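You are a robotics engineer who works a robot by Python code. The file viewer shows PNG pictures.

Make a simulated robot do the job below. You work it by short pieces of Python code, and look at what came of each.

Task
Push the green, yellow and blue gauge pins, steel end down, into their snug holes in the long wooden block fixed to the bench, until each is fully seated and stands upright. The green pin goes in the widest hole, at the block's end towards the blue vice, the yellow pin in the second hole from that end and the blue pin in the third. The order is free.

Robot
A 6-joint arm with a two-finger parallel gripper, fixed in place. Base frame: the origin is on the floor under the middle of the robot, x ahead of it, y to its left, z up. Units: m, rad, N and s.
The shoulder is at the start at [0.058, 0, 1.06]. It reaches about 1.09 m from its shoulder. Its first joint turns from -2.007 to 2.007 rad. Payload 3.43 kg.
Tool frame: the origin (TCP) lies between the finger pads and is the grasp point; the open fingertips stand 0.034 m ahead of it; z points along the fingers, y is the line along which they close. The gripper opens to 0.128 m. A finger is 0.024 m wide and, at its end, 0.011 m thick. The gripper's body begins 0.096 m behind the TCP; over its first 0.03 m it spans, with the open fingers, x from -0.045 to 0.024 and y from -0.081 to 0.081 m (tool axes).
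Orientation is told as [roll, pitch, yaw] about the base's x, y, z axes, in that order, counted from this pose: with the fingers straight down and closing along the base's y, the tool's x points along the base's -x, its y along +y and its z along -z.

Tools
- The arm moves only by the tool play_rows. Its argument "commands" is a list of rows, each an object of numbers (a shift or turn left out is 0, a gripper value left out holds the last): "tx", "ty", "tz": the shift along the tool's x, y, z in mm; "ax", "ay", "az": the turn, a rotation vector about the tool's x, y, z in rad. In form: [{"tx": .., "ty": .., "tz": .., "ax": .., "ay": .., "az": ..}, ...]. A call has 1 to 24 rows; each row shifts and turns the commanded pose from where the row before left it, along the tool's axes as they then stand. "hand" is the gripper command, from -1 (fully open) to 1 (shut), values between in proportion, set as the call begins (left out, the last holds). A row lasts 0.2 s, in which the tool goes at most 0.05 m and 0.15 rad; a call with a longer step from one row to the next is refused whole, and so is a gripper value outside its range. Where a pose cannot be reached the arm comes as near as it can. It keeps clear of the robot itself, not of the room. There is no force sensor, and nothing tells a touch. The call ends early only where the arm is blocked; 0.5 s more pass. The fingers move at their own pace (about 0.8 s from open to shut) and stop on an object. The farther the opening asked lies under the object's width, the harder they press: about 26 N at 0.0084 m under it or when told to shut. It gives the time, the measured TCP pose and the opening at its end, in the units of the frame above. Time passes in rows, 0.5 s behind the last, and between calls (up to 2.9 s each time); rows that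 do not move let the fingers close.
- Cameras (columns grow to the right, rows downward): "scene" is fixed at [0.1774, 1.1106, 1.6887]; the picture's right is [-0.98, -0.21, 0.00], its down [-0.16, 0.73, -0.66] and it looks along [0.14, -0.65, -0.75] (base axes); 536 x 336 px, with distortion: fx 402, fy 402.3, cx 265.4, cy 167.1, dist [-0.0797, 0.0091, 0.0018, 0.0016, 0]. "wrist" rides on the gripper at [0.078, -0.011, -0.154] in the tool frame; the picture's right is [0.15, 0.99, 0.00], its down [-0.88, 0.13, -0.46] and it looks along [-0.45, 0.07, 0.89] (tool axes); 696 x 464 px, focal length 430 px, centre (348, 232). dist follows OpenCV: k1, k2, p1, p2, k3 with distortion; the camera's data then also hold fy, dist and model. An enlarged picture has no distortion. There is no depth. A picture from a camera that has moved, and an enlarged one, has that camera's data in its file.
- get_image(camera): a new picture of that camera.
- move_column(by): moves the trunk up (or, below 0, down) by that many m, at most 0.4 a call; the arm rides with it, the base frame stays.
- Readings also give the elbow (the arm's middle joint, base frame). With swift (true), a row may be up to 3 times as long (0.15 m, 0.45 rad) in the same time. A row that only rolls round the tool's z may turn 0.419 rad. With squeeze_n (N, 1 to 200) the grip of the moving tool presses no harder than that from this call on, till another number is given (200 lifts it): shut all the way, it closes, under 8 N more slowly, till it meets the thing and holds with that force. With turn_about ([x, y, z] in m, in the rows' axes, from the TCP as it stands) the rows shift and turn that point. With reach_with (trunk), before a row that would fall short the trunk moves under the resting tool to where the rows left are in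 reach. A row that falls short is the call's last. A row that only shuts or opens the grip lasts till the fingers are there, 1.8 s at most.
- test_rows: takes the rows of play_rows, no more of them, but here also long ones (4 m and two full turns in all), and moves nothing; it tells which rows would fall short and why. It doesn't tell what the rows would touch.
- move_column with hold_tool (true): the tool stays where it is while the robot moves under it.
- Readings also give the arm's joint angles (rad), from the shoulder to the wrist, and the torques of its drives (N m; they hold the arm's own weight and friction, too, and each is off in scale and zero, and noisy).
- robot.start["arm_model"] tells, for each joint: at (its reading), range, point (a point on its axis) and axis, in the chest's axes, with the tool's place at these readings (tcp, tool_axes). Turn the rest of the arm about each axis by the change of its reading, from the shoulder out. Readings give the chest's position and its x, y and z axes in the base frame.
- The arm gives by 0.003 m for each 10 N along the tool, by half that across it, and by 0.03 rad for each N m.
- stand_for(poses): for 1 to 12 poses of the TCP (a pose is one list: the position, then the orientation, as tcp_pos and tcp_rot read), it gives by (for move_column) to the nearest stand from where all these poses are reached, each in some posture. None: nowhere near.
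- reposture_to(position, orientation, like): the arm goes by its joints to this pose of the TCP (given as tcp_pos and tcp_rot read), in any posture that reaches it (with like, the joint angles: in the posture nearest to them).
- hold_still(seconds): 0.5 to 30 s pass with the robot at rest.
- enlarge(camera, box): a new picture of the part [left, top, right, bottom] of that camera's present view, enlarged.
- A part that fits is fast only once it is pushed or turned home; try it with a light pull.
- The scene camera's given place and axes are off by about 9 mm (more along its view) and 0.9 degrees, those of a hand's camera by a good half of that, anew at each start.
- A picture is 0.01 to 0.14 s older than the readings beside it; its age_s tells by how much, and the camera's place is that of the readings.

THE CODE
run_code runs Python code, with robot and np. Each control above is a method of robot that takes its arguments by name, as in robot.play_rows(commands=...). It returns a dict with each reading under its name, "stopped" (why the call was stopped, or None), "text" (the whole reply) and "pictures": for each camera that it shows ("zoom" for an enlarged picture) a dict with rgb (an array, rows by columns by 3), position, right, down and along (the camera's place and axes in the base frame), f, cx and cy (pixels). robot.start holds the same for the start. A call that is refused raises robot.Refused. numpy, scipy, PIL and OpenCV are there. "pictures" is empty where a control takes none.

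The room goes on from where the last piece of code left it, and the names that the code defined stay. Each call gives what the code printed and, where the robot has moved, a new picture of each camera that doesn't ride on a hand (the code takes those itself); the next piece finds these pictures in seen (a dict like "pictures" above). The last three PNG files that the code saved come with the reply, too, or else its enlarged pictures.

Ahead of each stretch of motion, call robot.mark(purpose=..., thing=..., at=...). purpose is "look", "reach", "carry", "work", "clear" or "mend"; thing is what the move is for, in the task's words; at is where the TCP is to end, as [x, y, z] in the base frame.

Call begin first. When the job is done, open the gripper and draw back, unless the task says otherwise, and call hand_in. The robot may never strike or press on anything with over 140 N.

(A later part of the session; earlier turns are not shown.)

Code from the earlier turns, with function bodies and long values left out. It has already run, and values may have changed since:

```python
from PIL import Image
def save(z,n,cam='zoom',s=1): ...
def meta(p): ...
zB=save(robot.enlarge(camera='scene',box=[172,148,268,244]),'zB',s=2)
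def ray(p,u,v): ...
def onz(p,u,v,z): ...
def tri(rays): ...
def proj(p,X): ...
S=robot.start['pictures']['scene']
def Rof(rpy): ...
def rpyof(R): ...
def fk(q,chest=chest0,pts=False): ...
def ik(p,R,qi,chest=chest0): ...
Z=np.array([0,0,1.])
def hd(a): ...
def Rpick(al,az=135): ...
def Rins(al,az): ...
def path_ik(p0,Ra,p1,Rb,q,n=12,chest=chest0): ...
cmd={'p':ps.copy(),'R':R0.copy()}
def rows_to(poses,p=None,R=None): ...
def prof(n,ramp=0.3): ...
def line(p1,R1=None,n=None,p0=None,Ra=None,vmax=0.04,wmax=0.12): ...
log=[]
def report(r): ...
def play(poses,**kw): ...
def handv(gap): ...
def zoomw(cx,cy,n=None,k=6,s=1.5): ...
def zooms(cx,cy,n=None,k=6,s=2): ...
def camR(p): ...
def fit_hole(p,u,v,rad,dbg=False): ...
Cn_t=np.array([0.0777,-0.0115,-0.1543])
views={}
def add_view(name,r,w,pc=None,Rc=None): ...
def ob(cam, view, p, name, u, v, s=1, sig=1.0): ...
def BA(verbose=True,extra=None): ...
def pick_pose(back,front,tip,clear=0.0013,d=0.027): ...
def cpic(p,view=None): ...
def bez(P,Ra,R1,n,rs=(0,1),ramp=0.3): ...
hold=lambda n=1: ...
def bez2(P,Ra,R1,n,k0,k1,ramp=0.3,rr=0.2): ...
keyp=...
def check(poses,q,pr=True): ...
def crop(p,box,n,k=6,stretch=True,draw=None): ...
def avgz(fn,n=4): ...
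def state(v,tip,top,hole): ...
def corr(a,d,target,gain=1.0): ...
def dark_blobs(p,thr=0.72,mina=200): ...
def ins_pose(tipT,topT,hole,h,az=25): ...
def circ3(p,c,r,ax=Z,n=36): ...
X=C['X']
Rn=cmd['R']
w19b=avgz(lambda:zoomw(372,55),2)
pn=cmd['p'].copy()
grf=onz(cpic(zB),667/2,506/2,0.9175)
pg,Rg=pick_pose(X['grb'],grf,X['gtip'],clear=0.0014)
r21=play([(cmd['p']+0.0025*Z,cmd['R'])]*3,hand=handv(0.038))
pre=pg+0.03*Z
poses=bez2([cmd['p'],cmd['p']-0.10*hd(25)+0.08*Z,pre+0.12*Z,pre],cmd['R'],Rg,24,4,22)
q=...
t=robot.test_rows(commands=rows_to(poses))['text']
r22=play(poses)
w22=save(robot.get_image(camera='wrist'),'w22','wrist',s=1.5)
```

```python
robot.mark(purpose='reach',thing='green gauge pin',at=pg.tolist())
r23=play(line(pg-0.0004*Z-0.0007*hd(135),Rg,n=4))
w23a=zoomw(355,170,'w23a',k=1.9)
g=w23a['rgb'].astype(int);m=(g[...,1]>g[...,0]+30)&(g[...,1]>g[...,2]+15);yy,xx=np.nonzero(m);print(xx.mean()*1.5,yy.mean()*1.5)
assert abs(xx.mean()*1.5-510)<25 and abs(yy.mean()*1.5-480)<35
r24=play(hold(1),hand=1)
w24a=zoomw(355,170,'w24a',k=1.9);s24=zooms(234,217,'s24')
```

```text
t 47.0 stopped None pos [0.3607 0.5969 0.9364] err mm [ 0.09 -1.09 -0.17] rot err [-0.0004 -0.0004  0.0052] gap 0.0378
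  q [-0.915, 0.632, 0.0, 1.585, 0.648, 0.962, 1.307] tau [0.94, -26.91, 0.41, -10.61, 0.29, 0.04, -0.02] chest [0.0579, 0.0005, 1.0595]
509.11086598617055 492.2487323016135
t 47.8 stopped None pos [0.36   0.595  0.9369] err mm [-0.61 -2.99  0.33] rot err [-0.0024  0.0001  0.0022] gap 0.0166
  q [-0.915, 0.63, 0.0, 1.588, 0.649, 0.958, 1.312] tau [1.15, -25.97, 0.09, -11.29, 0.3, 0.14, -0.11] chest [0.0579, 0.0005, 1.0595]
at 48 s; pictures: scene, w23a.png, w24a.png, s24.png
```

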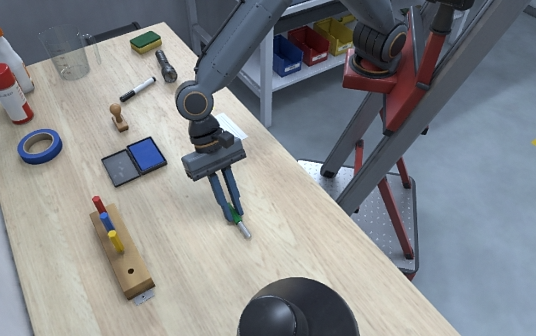

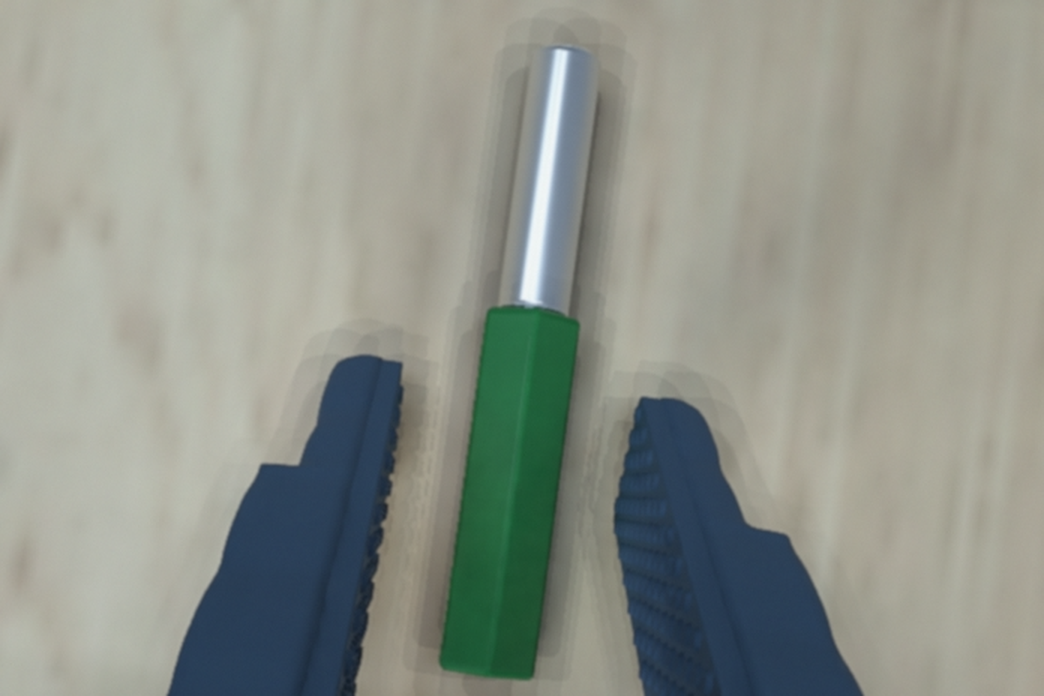

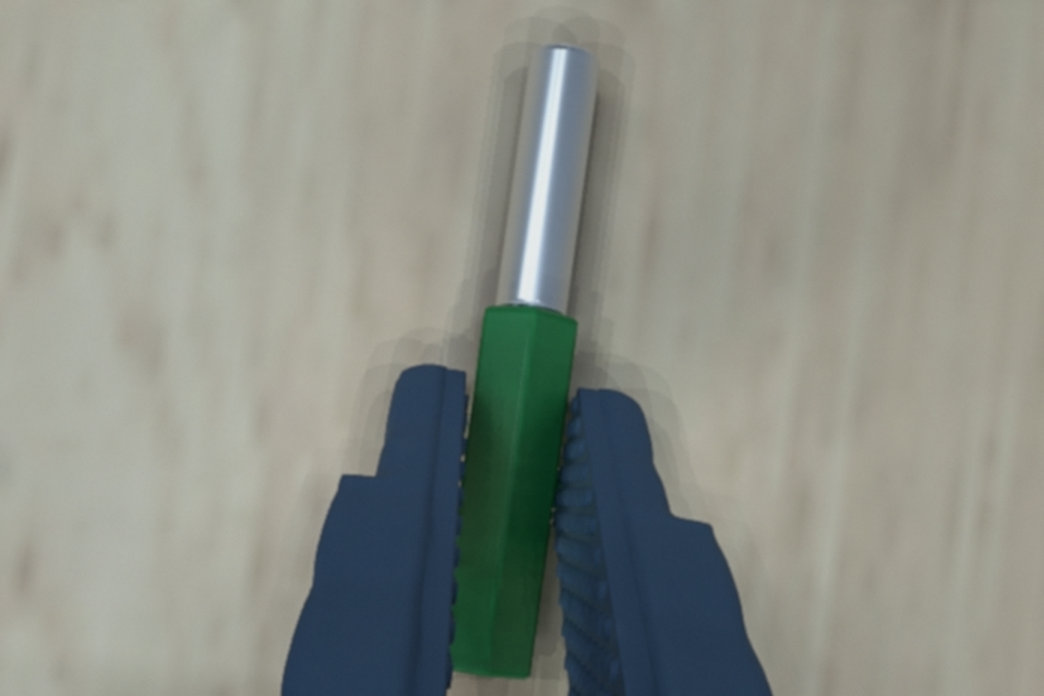

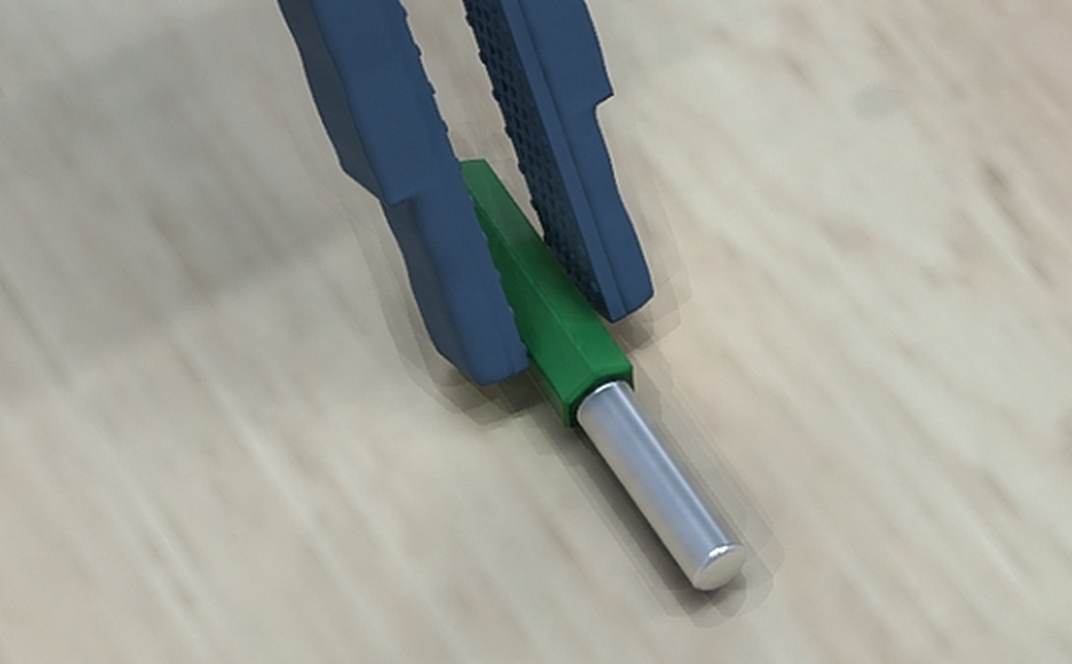

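```python
pi,Ri=ins_pose(np.array([0.0582,-0.0002,0.0656]),np.array([-0.0326,0.0009,0.0130]),X['Hg'],0.0045)
pi=pi+np.array([0.0006,-0.0003,0.0005])
poses=bez2([cmd['p'],cmd['p']+0.16*Z,pi+0.12*Z-0.035*hd(50),pi],cmd['R'],Ri,24,2,21)
q=np.array(r24['joint angles'])
for p,R in poses[2::3]:
    q,e=ik(p,R,q);w=fk(q,pts=True)[2][5];print(p.round(3),'tip',(p+R@keyp['tip']).round(3),'wrist',w.round(3),proj(cpic(S),w).round(),'cam',proj(cpic(S),p+R@Cn_t).round())
t=robot.test_rows(commands=rows_to(poses))['text'];print(t)
assert 'every row' in t
robot.mark(purpose='carry',thing='green gauge pin',at=pi.tolist())
r25=play(poses)
w25b=avgz(lambda:zoomw(372,55));s25b=avgz(lambda:zooms(121,254));add_view('25',r25,w25b,cmd['p'].copy(),cmd['R'].copy())
w25d=zoomw(352,218,'w25d',k=3)
crop(s25b,(190,10,390,290),'a',k=4);crop(w25b,(220,140,460,370),'b',k=4)
print(proj(cpic(s25b),X['Hg']))
```

```text
[0.361 0.598 0.95 ] tip [0.301 0.658 0.923] wrist [0.447 0.511 1.169] [193.  95.] cam [228. 143.]
[0.365 0.604 0.989] tip [0.306 0.655 0.947] wrist [0.412 0.533 1.225] [203.  81.] cam [241. 136.]
[0.38  0.629 1.042] tip [0.33  0.667 0.981] wrist [0.362 0.574 1.287] [221.  69.] cam [256. 133.]
[0.407 0.671 1.081] tip [0.373 0.697 1.004] wrist [0.322 0.62  1.312] [237.  76.] cam [259. 144.]
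[0.441 0.723 1.095] tip [0.429 0.739 1.009] wrist [0.296 0.662 1.291] [247. 106.] cam [250. 168.]
[0.472 0.77  1.074] tip [0.485 0.782 0.988] wrist [0.287 0.688 1.222] [250. 151.] cam [234. 198.]
[0.485 0.788 1.042] tip [0.508 0.8   0.958] wrist [0.289 0.695 1.168] [248. 177.] cam [225. 216.]
[0.488 0.792 1.029] tip [0.511 0.804 0.945] wrist [0.292 0.699 1.155] [246. 183.] cam [224. 221.]
every row is in reach
t 52.9 stopped None pos [0.4879 0.7892 1.0284] err mm [-0.32 -2.63 -1.02] rot err [-0.0043 -0.0012  0.0031] gap 0.0165
  q [-1.246, 0.845, 0.0, 1.194, -1.297, 0.702, 1.703] tau [0.9, -33.14, 0.28, -12.62, -1.17, 0.01, -0.04] chest [0.0579, 0.0005, 1.0595]
[327.951  262.6442]
at 53 s; pictures: scene, w25d.png, a.png, b.png
```

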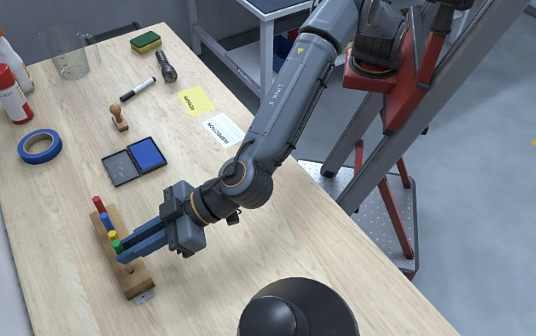

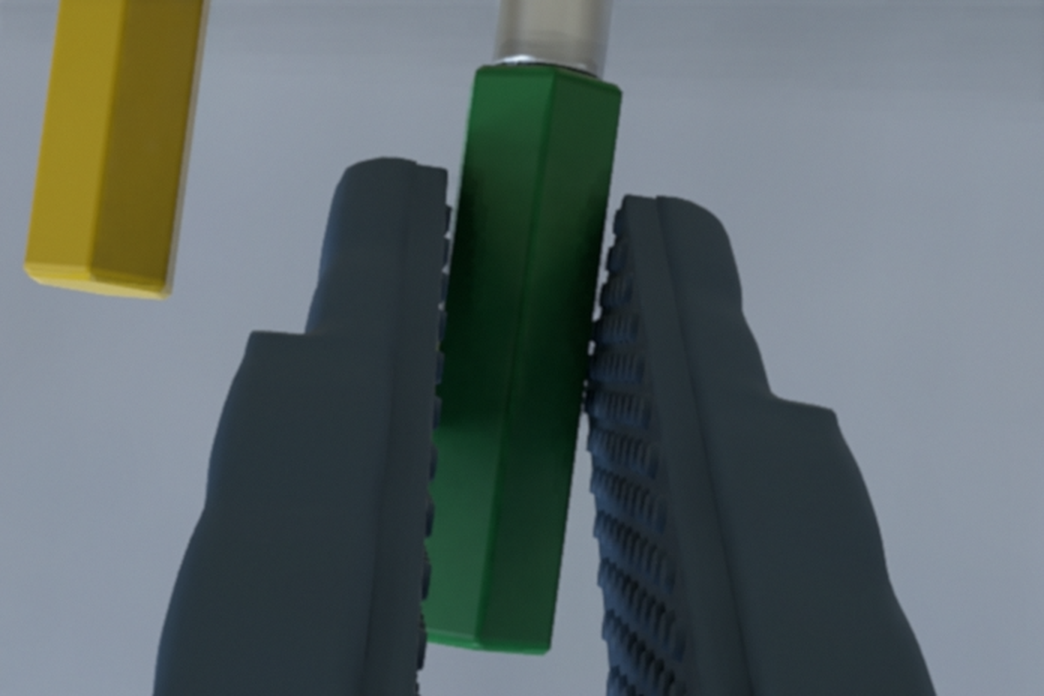

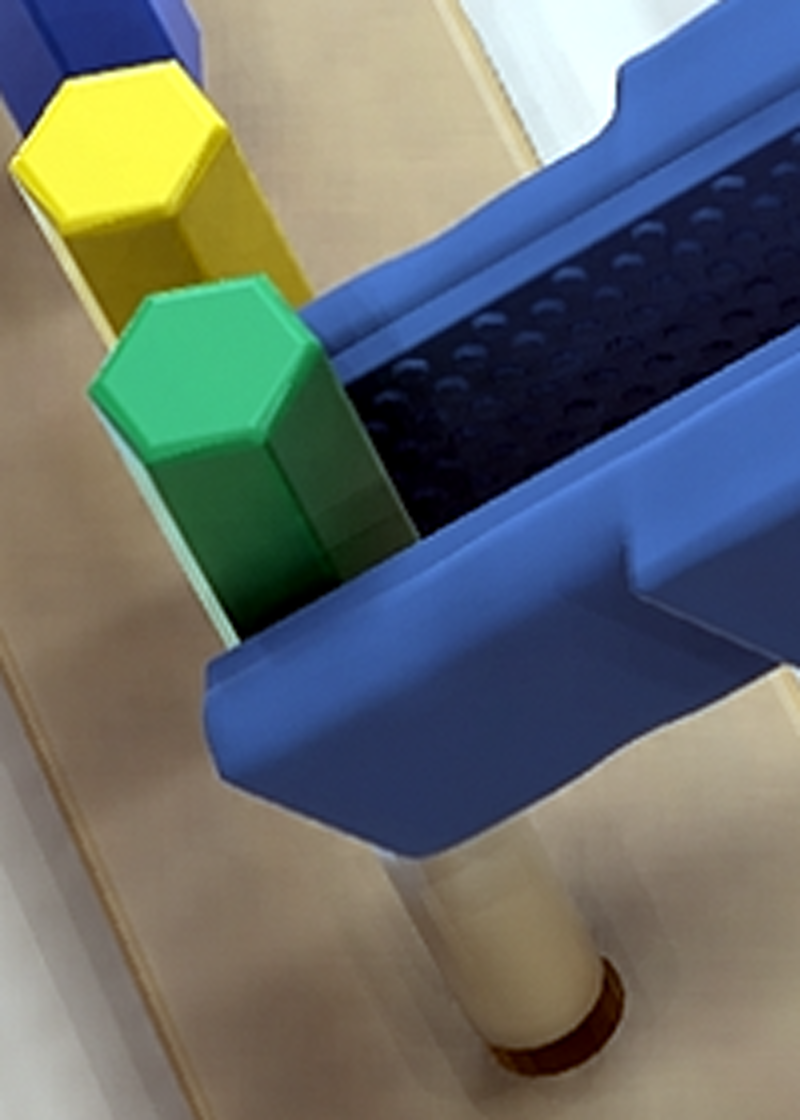

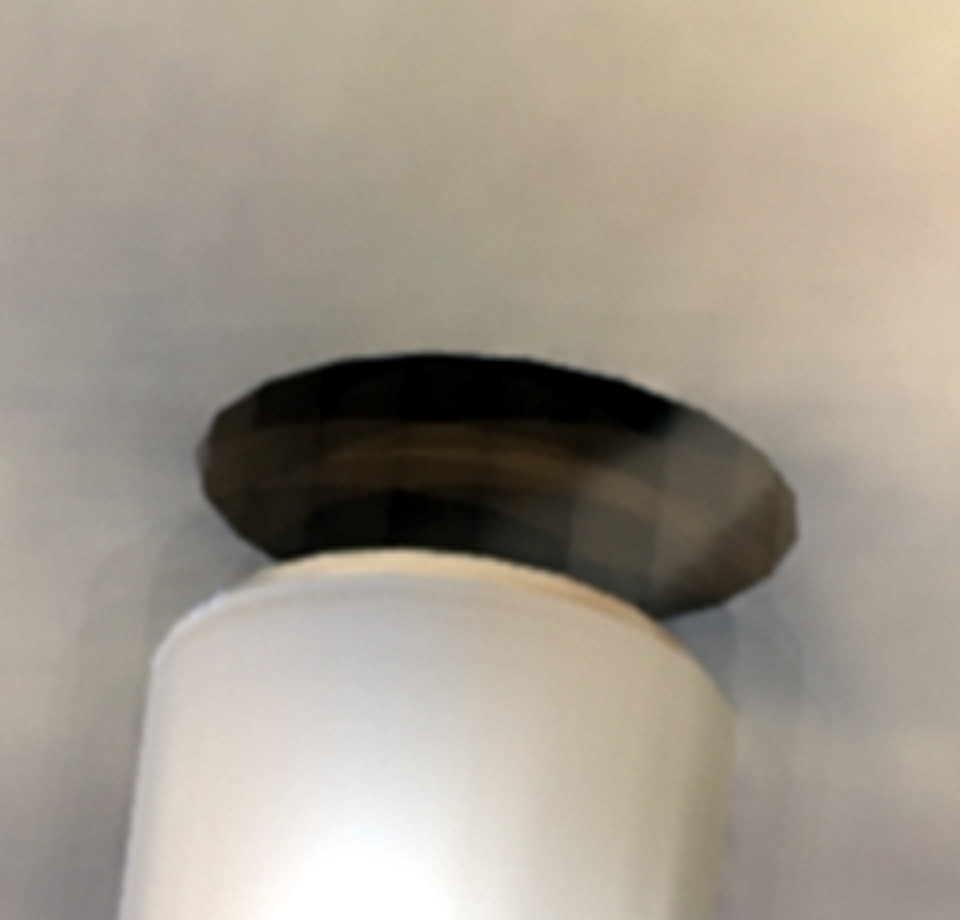

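```python
ob('w','25',w25b,'Hg',344.4,262.5,1,0.7);ob('w','25',w25b,'Tg_tip',330.9,313.5,1,1)
ob('w','25',w25d,'Tg_top',483,646,1.5,1.5);ob('s','25',s25b,'Tg_top',241.7,101.4,1,0.5)
crop(s25b,(280,205,360,285),'a',k=12)
```

```text
at 53 s; pictures: a.png
```

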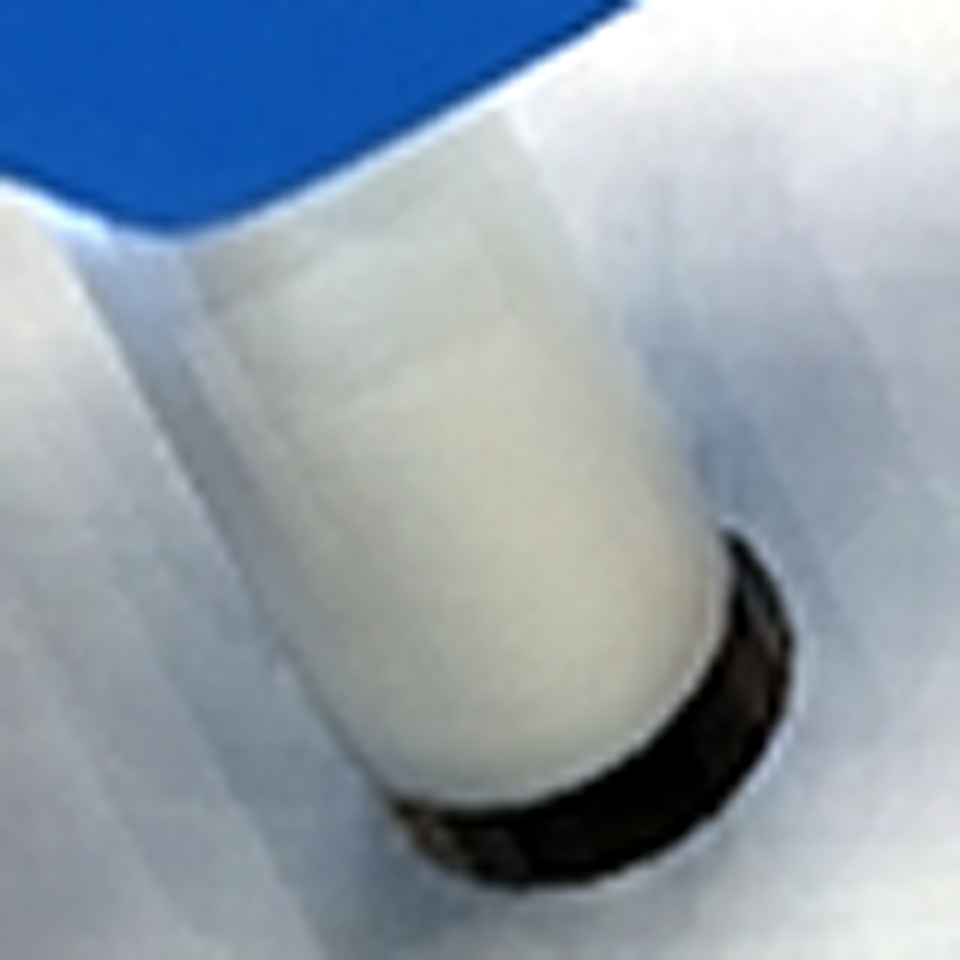

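```python
ob('s','25',s25b,'Tg_tip',323.1,256.5,1,0.3)
C=BA(False);X=C['X'];print(X['Hg'],X['Tg_tip'],X['Tg_top'])
a,d=state('25','Tg_tip','Tg_top','Hg');print('along heading, lateral',(a-X['Hg'])@hd(25)*1000,(a-X['Hg'])@hd(115)*1000)
assert np.linalg.norm((a-X['Hg'])[:2])<0.0015 and abs(d[2])>0.9997
pn,Rn=corr(a,d,X['Hg']+0.0012*Z,0.5)
robot.mark(purpose='carry',thing='green gauge pin',at=pn.tolist())
r26=play(line(pn,Rn,n=3))
w26b=avgz(lambda:zoomw(372,55),2);s26b=avgz(lambda:zooms(121,254),2);add_view('26',r26,w26b,cmd['p'].copy(),cmd['R'].copy())
crop(s26b,(280,205,360,285),'a',k=12);crop(w26b,(220,140,460,370),'b',k=4)
```

```text
[0.5129 0.8035 0.9417] [0.0578 0.     0.0659] [-0.0327  0.0011  0.0129]
tip-hole mm [ 0.84 -0.18  4.04] axis [-0.0061 -0.0009  1.    ] len 0.10486154029412631 view-cmd [ 0.34 -1.09 -0.63] [-0.0021 -0.0016  0.0024]
along heading, lateral 0.6865039236287471 -0.5168269484142282
t 53.9 stopped None pos [0.4864 0.7902 1.0264] err mm [-1.23 -1.84 -0.26] rot err [-0.0039 -0.0043  0.0031] gap 0.0165
  q [-1.25, 0.848, 0.0, 1.196, -1.3, 0.705, 1.709] tau [0.83, -32.01, 0.06, -12.89, -1.15, 0.22, 0.02] chest [0.0579, 0.0005, 1.0595]
at 54 s; pictures: scene, a.png, b.png
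```

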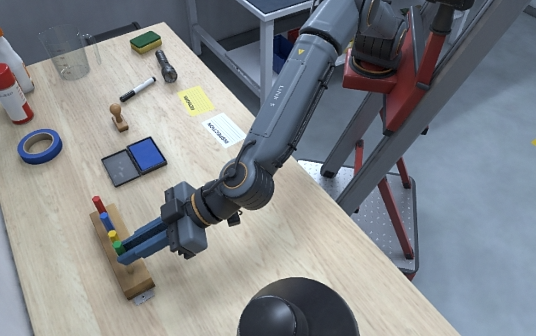

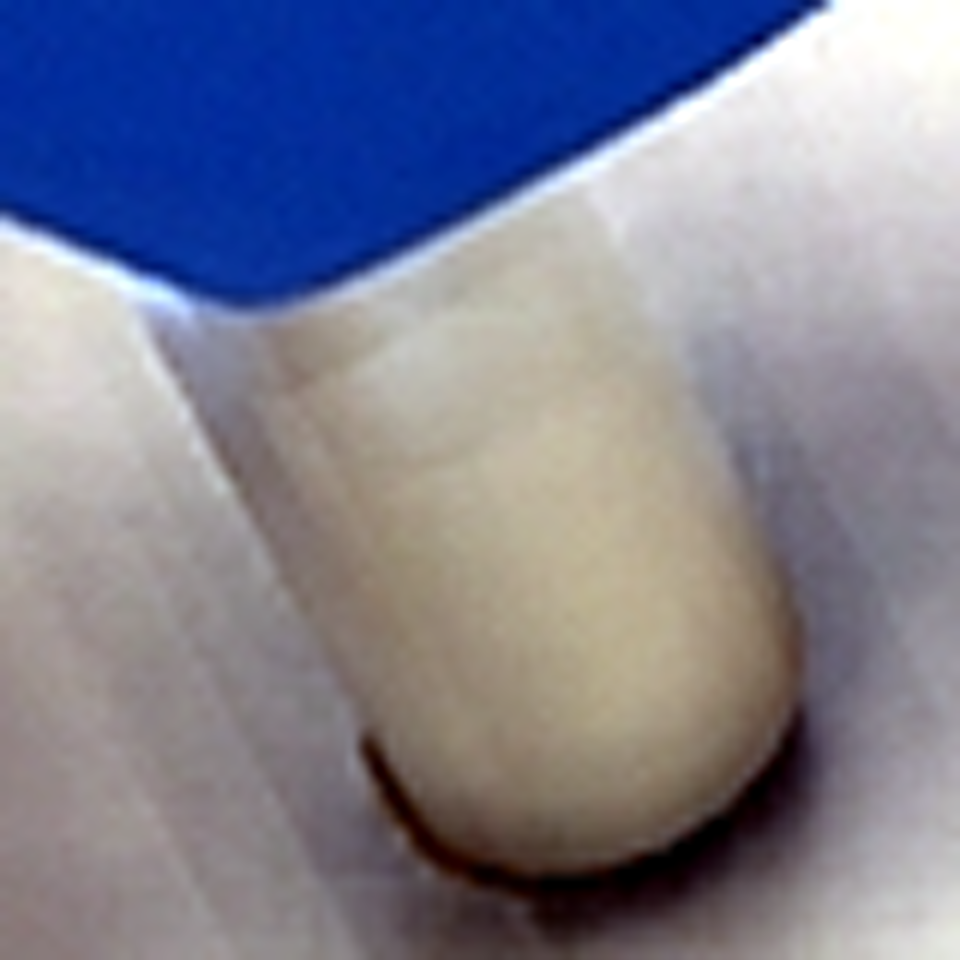

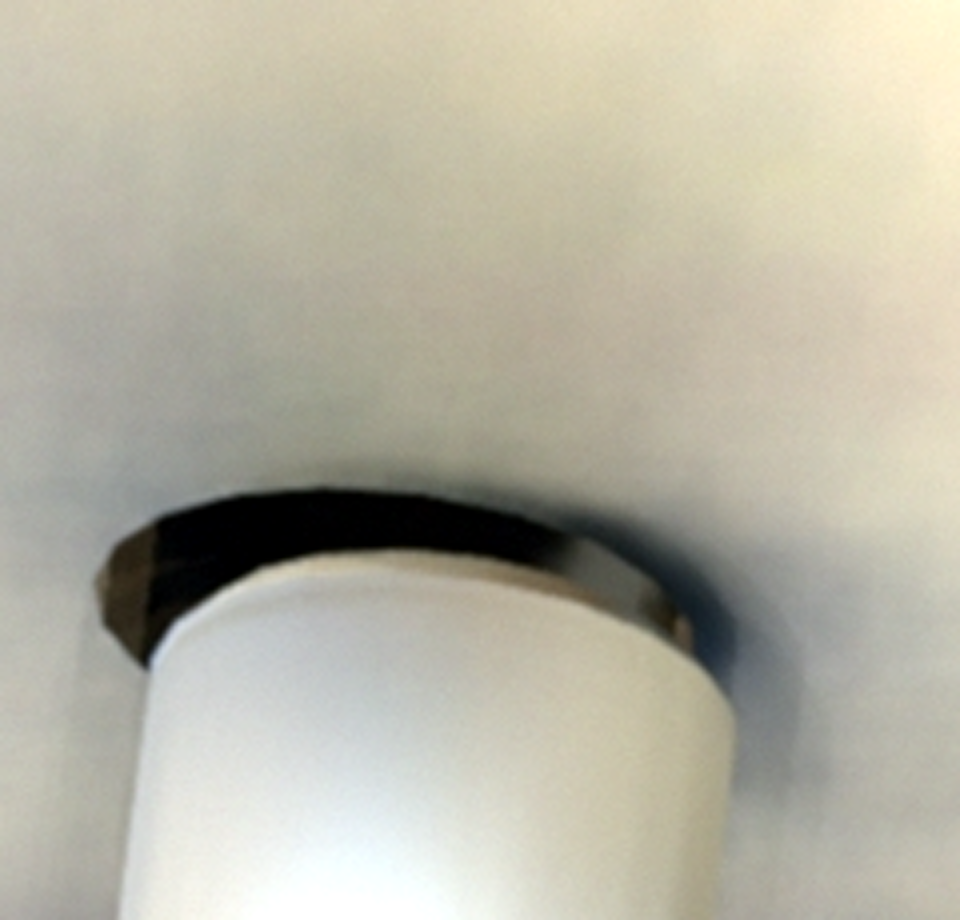

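```python
ob('w','26',w26b,'Hg',318.9,295.5,1,0.7);ob('w','26',w26b,'Tg_tip',330.9,313.5,1,1);ob('s','26',s26b,'Tg_tip',329.3,262.1,1,0.3)
C=BA(False);X=C['X']
a,d=state('26','Tg_tip','Tg_top','Hg');print('along heading, lateral',(a-X['Hg'])@hd(25)*1000,(a-X['Hg'])@hd(115)*1000)
for v,tip,h in (('5','Tb_tip','Hb'),('6','Tb_tip','Hb'),('14','Ty_tip','Hy'),('15','Ty_tip','Hy'),('25','Tg_tip','Hg'),('26','Tg_tip','Hg')):
    pv,Rv=C['V'][v];pc=views[v]['raw'][2];Rc=[l[1] for l in log if np.allclose(l[0],pc)][0]
    e=(pv+Rv@X[tip])-(pc+Rc@X[tip]);print(v,'tip actual - commanded (radial, tangential, z)',np.round([e@hd(60)*1e3,e@hd(150)*1e3,e[2]*1e3],2))
```

```text
tip-hole mm [-1.26  0.57  1.75] axis [-0.0043 -0.0006  1.    ] len 0.10471199097532587 view-cmd [-0.84 -0.55 -0.15] [-0.0018 -0.003   0.0021]
along heading, lateral -0.9034643964999333 1.0507788404259706
5 tip actual - commanded (radial, tangential, z) [-0.38 -1.31  0.87]
6 tip actual - commanded (radial, tangential, z) [-0.19 -0.79  0.47]
14 tip actual - commanded (radial, tangential, z) [-0.41 -0.23 -0.37]
15 tip actual - commanded (radial, tangential, z) [-0.61 -0.85  0.08]
25 tip actual - commanded (radial, tangential, z) [-0.74 -1.17 -0.65]
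26 tip actual - commanded (radial, tangential, z) [-0.88  0.22 -0.1 ]
at 54 s; pictures: none, as the robot has not moved
```

```python
T=hd(150);Rd=hd(60);p0=cmd['p'].copy();Rn=cmd['R']
seq=[(-0.3,-1.0),(-0.55,-1.7),(-0.8,-1.9),(-1.05,-2.0),(-1.3,-2.1),(-1.5,-2.2)]
poses=[(p0+t*1e-3*T+z*1e-3*Z+0.00012*Rd,Rn) for t,z in seq]
robot.mark(purpose='work',thing='green gauge pin',at=poses[-1][0].tolist())
r27=play(poses)
w27b=avgz(lambda:zoomw(372,55),2);s27b=avgz(lambda:zooms(121,254),2)
crop(s27b,(280,205,360,285),'a',k=12);crop(w27b,(220,200,460,400),'b',k=4)
```

```text
t 55.3 stopped None pos [0.4868 0.7896 1.0247] err mm [-2.19 -1.79  0.24] rot err [-0.0029 -0.0028  0.0047] gap 0.0165
  q [-1.246, 0.848, 0.0, 1.199, -1.306, 0.7, 1.714] tau [1.28, -32.07, 0.27, -12.5, -1.03, 0.31, -0.06] chest [0.0579, 0.0006, 1.0595]
at 55 s; pictures: scene, a.png, b.png
```

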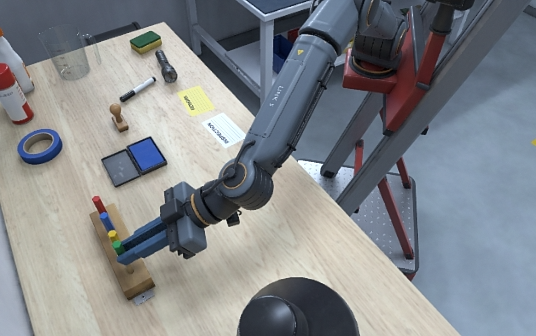

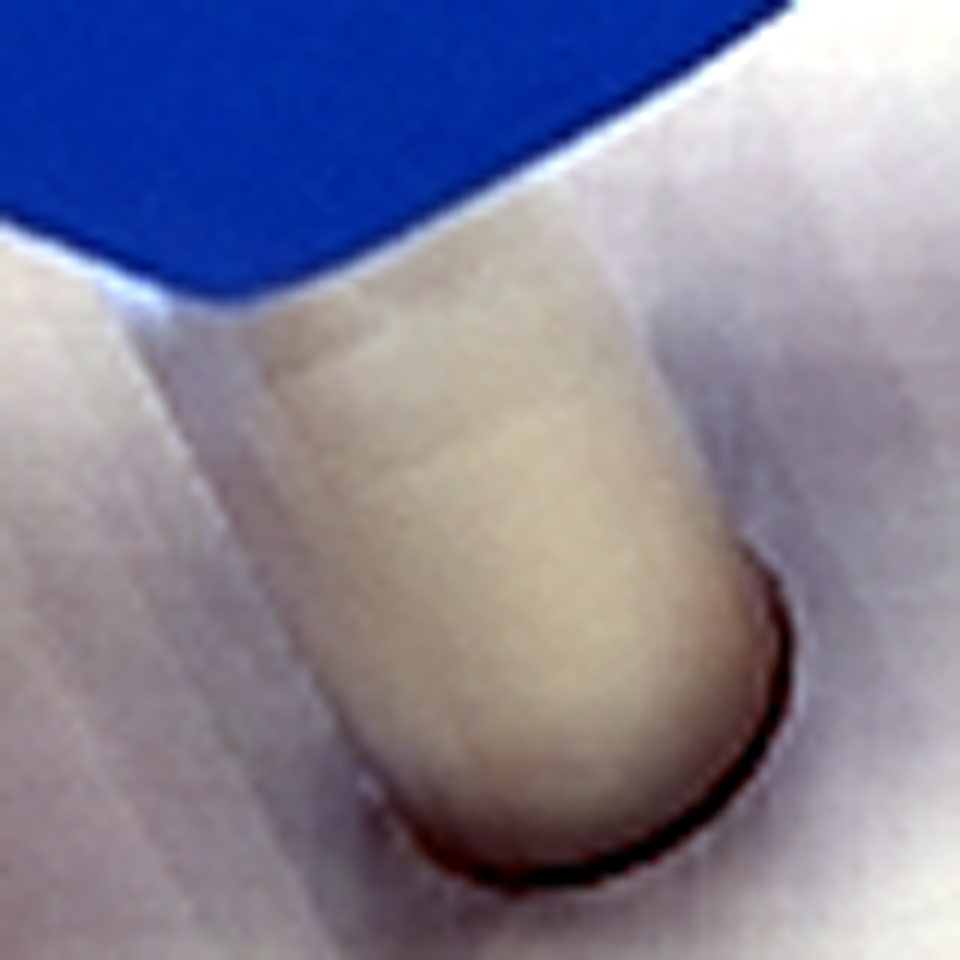

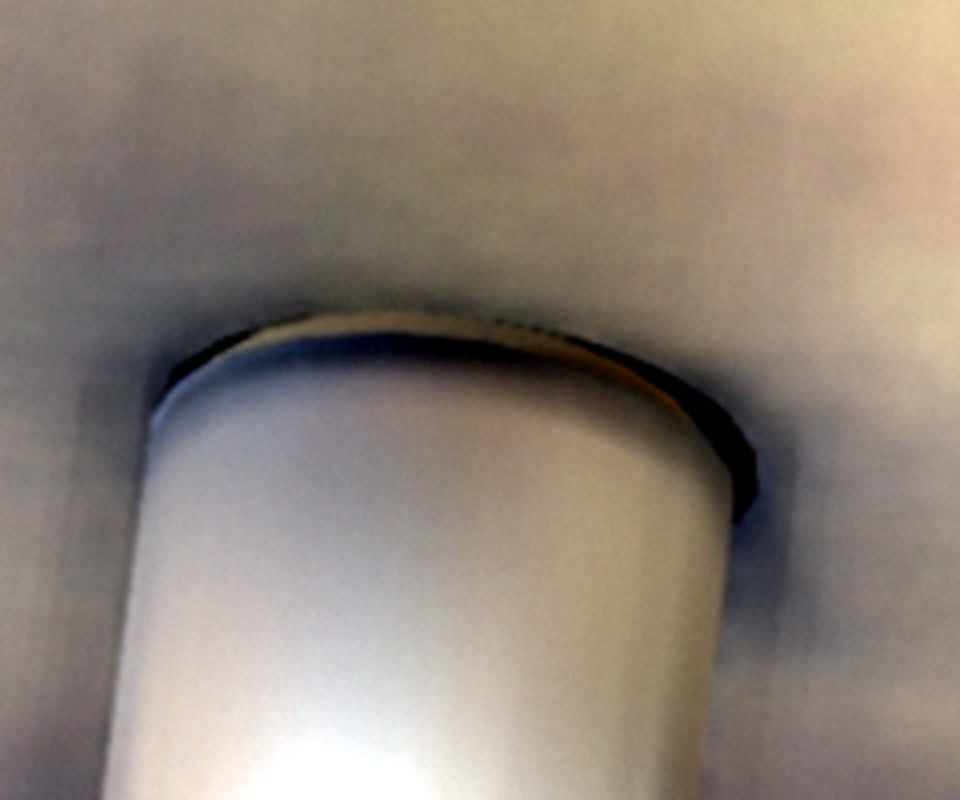

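```python
pn=cmd['p']+0.0002*T;Rn=cmd['R']
robot.mark(purpose='work',thing='green gauge pin',at=(pn-0.005*Z).tolist())
r28=play([(pn-0.001*Z,Rn),(pn-0.003*Z,Rn),(pn-0.005*Z,Rn)])
w28b=avgz(lambda:zoomw(372,55),2)
crop(w28b,(220,200,460,430),'b',k=3)
```

```text
t 56.3 stopped None pos [0.4877 0.791  1.0197] err mm [-1.12 -0.49  0.24] rot err [-0.0035 -0.0052  0.0051] gap 0.0165
  q [-1.246, 0.855, 0.0, 1.197, -1.311, 0.7, 1.723] tau [0.45, -31.91, 0.01, -12.75, -1.03, 0.21, -0.02] chest [0.0579, 0.0005, 1.0595]
at 56 s; pictures: scene, b.png
```

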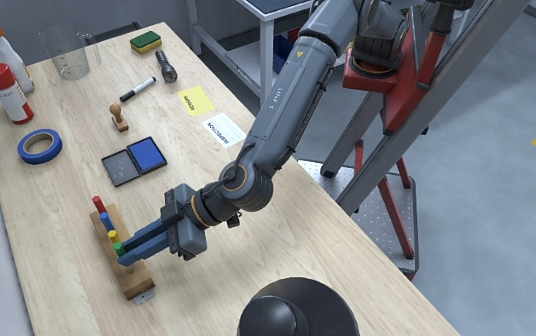

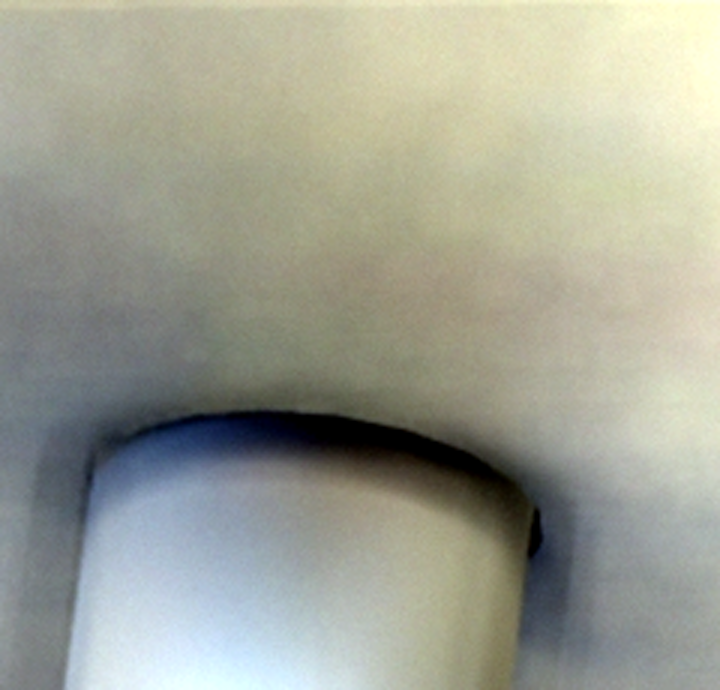

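```python
pn=cmd['p']+0.0003*T;pn[2]=0.9908
robot.mark(purpose='work',thing='green gauge pin',at=pn.tolist())
r29=play(line(pn,n=9))
w29=save(robot.get_image(camera='wrist'),'w29','wrist',s=1.5)
w29a=zoomw(255,200,'w29a',k=2.0);s29=zooms(115,240,'s29',k=4)
```

```text
t 58.2 stopped None pos [0.4882 0.7909 0.9961] err mm [-0.36 -0.74  5.3 ] rot err [-0.0014 -0.0098  0.0021] gap 0.0165
  q [-1.248, 0.885, 0.0, 1.211, -1.37, 0.693, 1.794] tau [0.38, -25.28, 0.23, -8.47, 0.01, -0.32, 0.0] chest [0.0577, 0.0002, 1.0596]
at 58 s; pictures: scene, w29.png, w29a.png, s29.png
```

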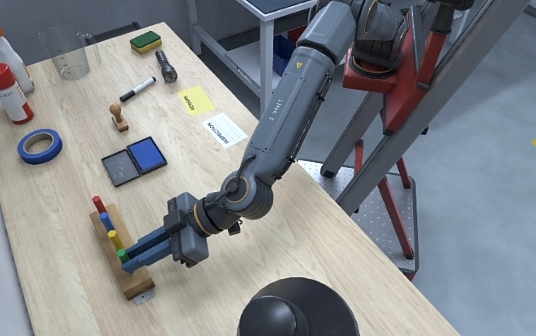

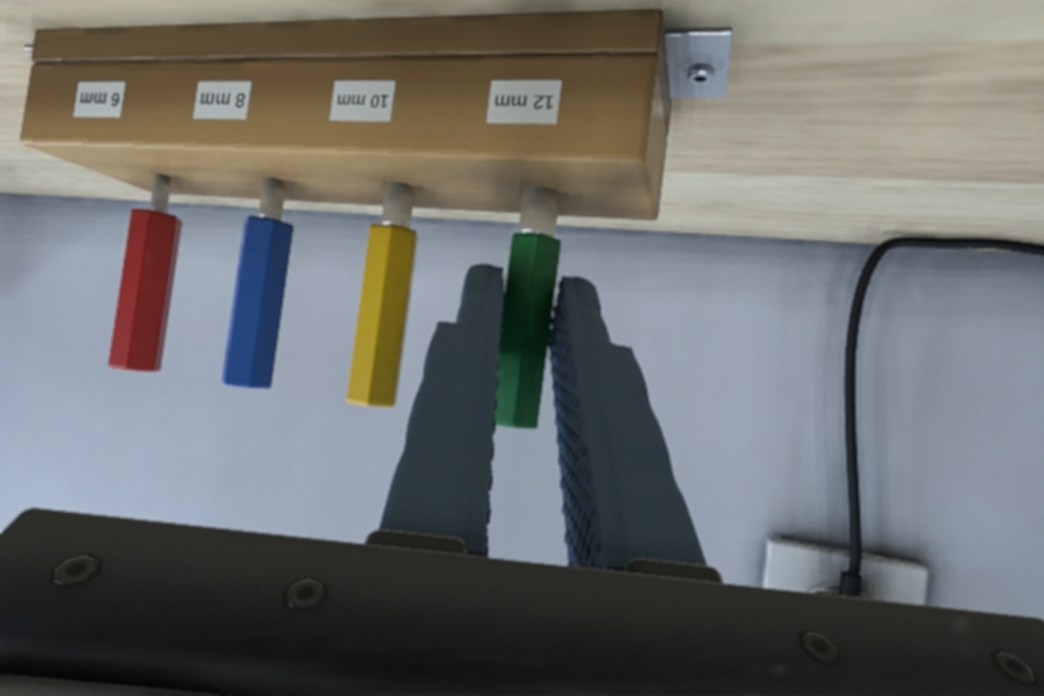

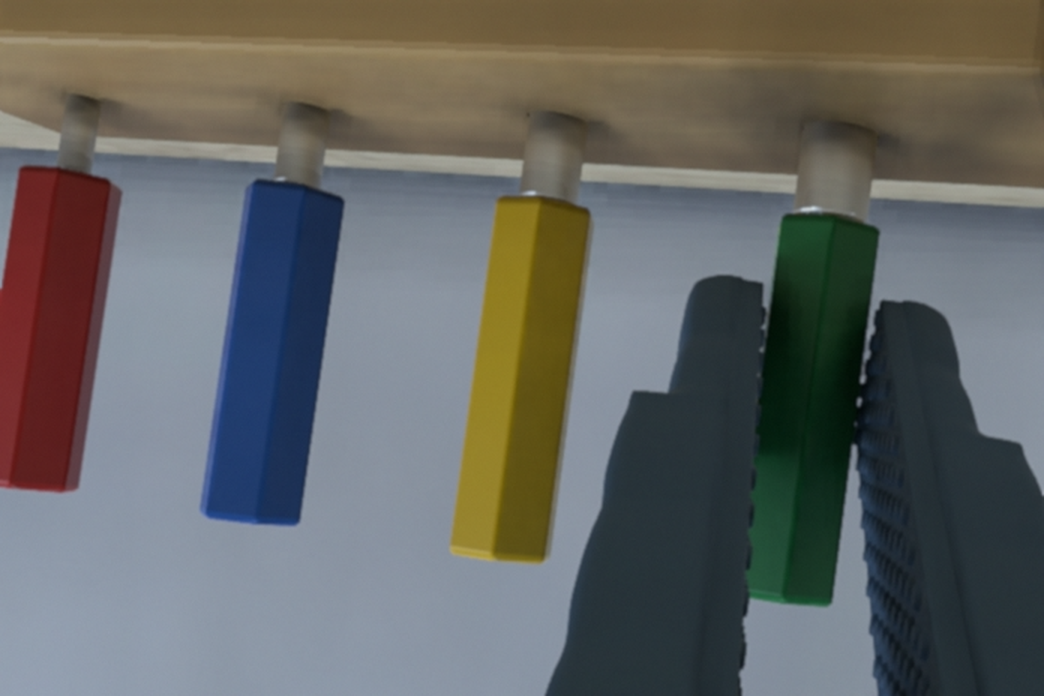

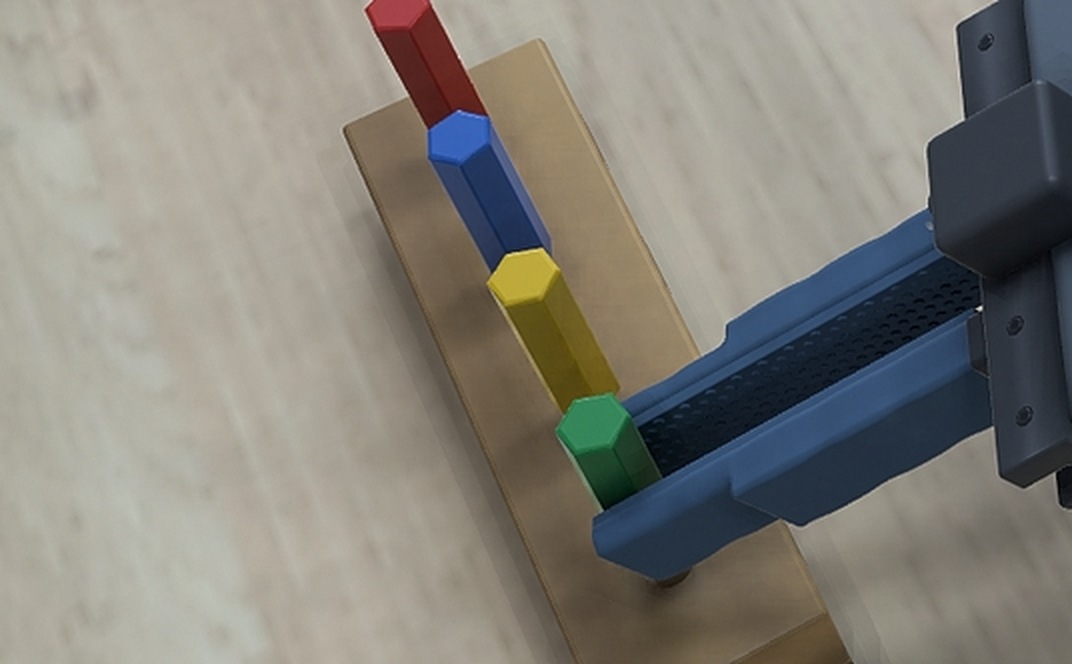

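```python
end=cmd['p']+0.003*Z-0.13*hd(35)+0.08*Z
robot.mark(purpose='clear',thing='green gauge pin',at=end.tolist())
r30=play([(cmd['p']+0.003*Z,cmd['R'])]*3,hand=handv(0.038))
assert r30['finger_gap']>0.033
r31=play(line(cmd['p']-0.035*hd(25)+0.015*Z,n=3))
wf0=save(robot.get_image(camera='wrist'),'wf0','wrist',s=1.5)
r32=play(line(end,n=6),hand=-1)
wf=save(robot.get_image(camera='wrist'),'wf','wrist',s=1.5);add_view('32',r32,wf,cmd['p'].copy(),cmd['R'].copy())
wfa=zoomw(300,100,'wfa',k=2.2);sf=zooms(117,242,'sf',k=3)
```

```text
t 58.9 stopped None pos [0.488  0.7914 0.9943] err mm [-0.56 -0.24  0.5 ] rot err [-0.0021 -0.0046  0.0057] gap 0.0377
  q [-1.246, 0.887, 0.0, 1.206, -1.356, 0.689, 1.782] tau [1.06, -32.62, 0.22, -12.31, -1.0, 0.15, -0.02] chest [0.0579, 0.0005, 1.0595]
t 60.1 stopped None pos [0.4572 0.775  1.0084] err mm [ 0.36 -1.85 -0.4 ] rot err [-0.0029 -0.0017  0.0035] gap 0.0377
  q [-1.281, 0.81, 0.0, 1.311, -1.379, 0.712, 1.838] tau [0.31, -30.74, 0.16, -12.26, -0.91, 0.27, -0.06] chest [0.0579, 0.0005, 1.0595]
t 61.9 stopped None pos [0.3817 0.7156 1.0733] err mm [-0.37 -1.48 -0.5 ] rot err [-0.0047 -0.0014  0.0029] gap 0.1281
  q [-1.367, 0.565, 0.0, 1.576, -1.367, 0.78, 1.881] tau [0.97, -25.61, 0.25, -11.98, -0.89, 0.39, -0.11] chest [0.0579, 0.0005, 1.0595]
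at 62 s; pictures: scene, wf.png, wfa.png, sf.png
```

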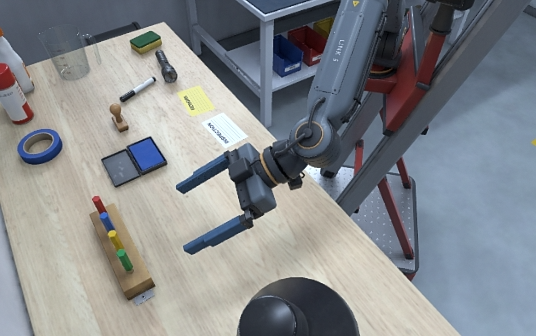

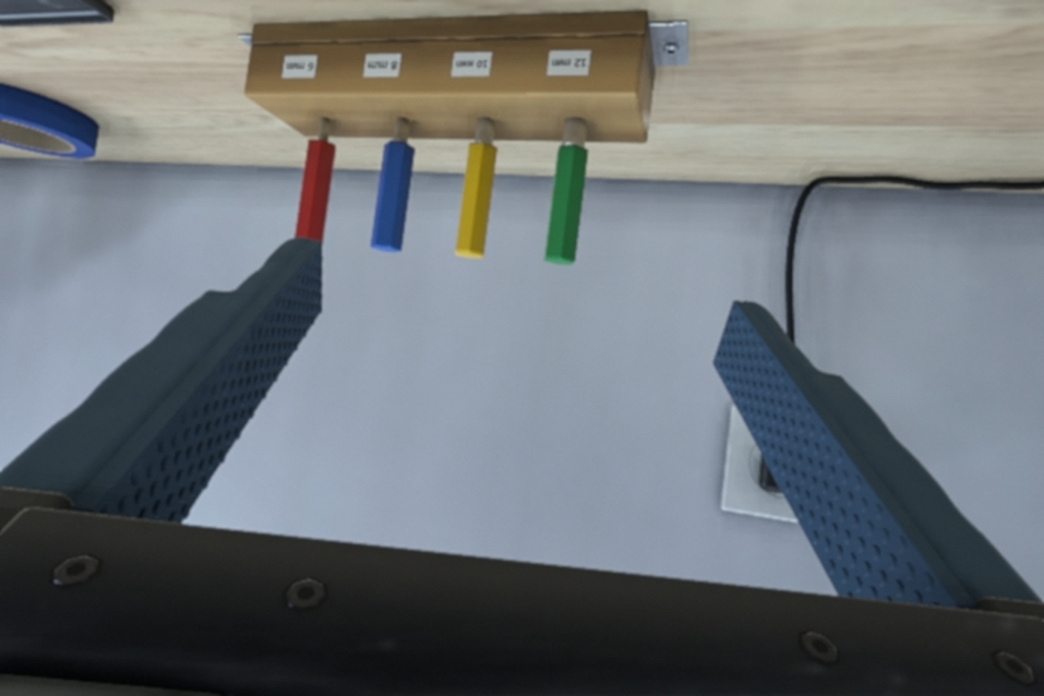

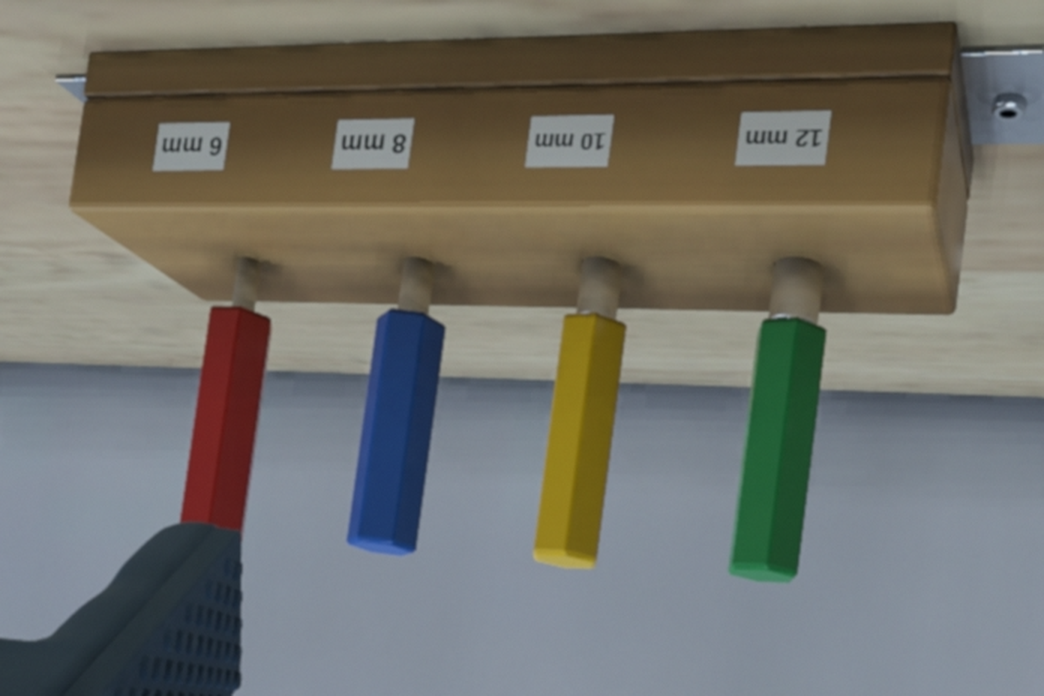

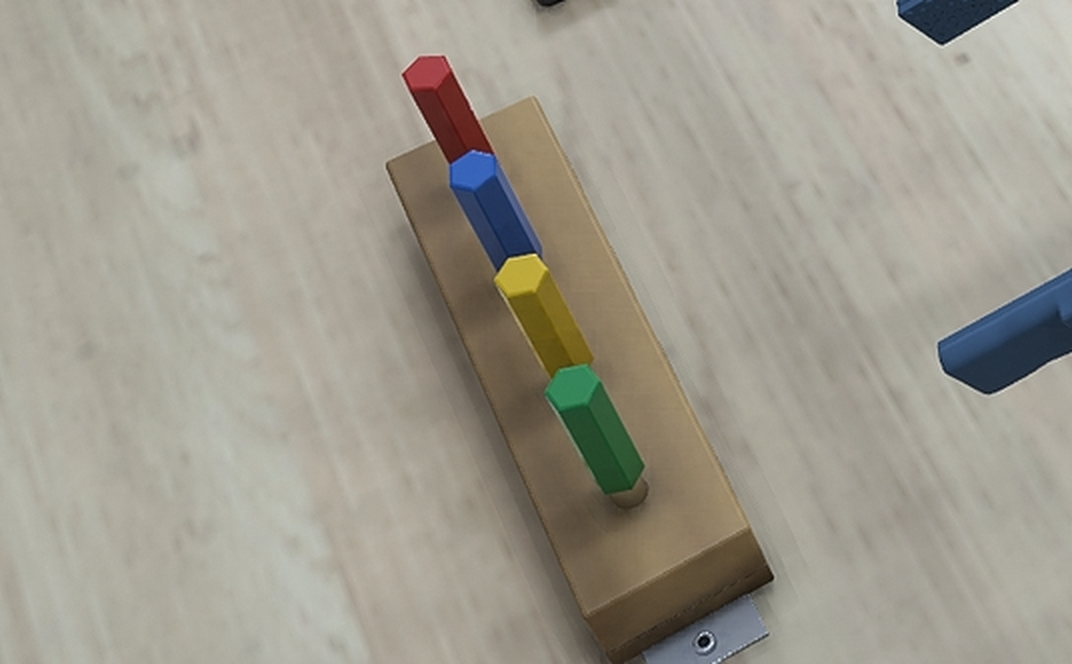

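```python
vw=(views['32']['p'],views['32']['R'])
for n,h,a_,b_ in (('blue','Hb',(382,546),(473,170)),('yellow','Hy',(565,560),(522,273)),('green','Hg',(763,573),(574,385))):
    P,e=tri([ray(cpic(wfa,vw),a_[0]/1.5,a_[1]/1.5),ray(cpic(sf),b_[0]/2,b_[1]/2)]);dd=P-X[h]
    print(n,'top above block mm',round(dd[2]*1000,1),'tilt deg',np.degrees(np.arctan2(np.linalg.norm(dd[:2]),dd[2])).round(1),np.round(e,4))
print('red',(X['Rtop'][2]-C['zh'])*1000)
now=robot.get_image(camera='scene')['pictures']['scene']['rgb']
Image.fromarray(np.hstack([S['rgb'],now])).resize((1608,504),Image.LANCZOS).save('cmp.png')
```

```text
blue top above block mm 73.8 tilt deg 0.3 [0.0004 0.0004]
yellow top above block mm 74.3 tilt deg 0.4 [0.0003 0.0003]
green top above block mm 74.2 tilt deg 0.5 [0.0002 0.0002]
red 74.09367913524511
at 62 s; pictures: cmp.png
```

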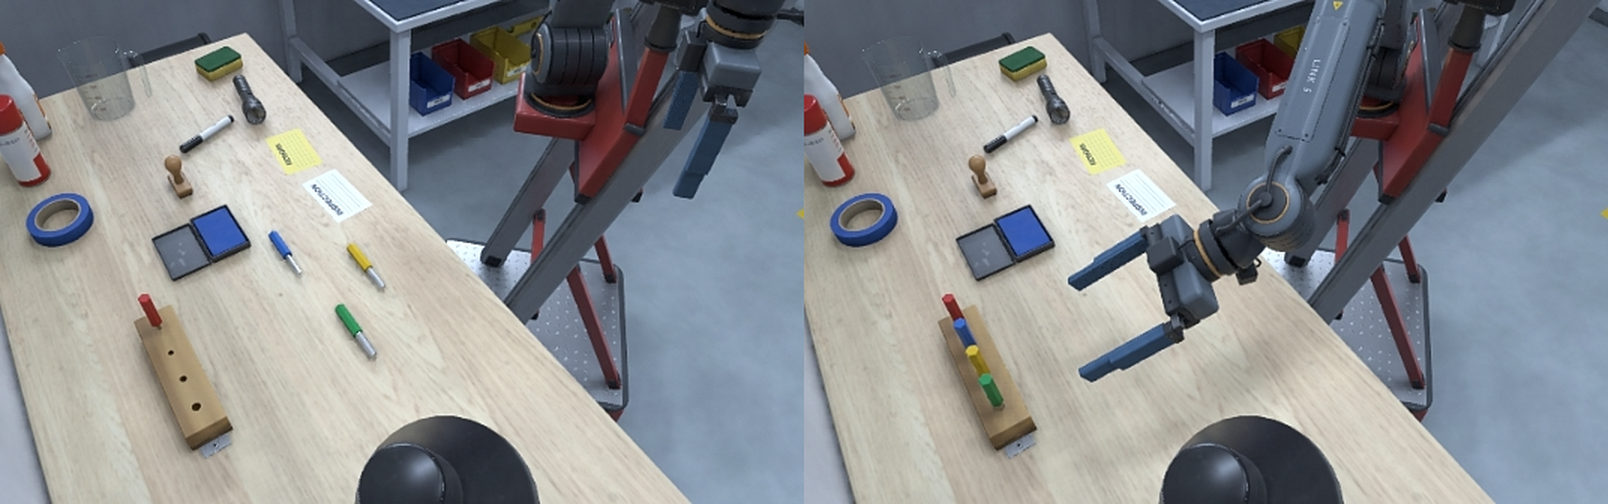

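Request:
hand_in()

```text
Handed in.
```

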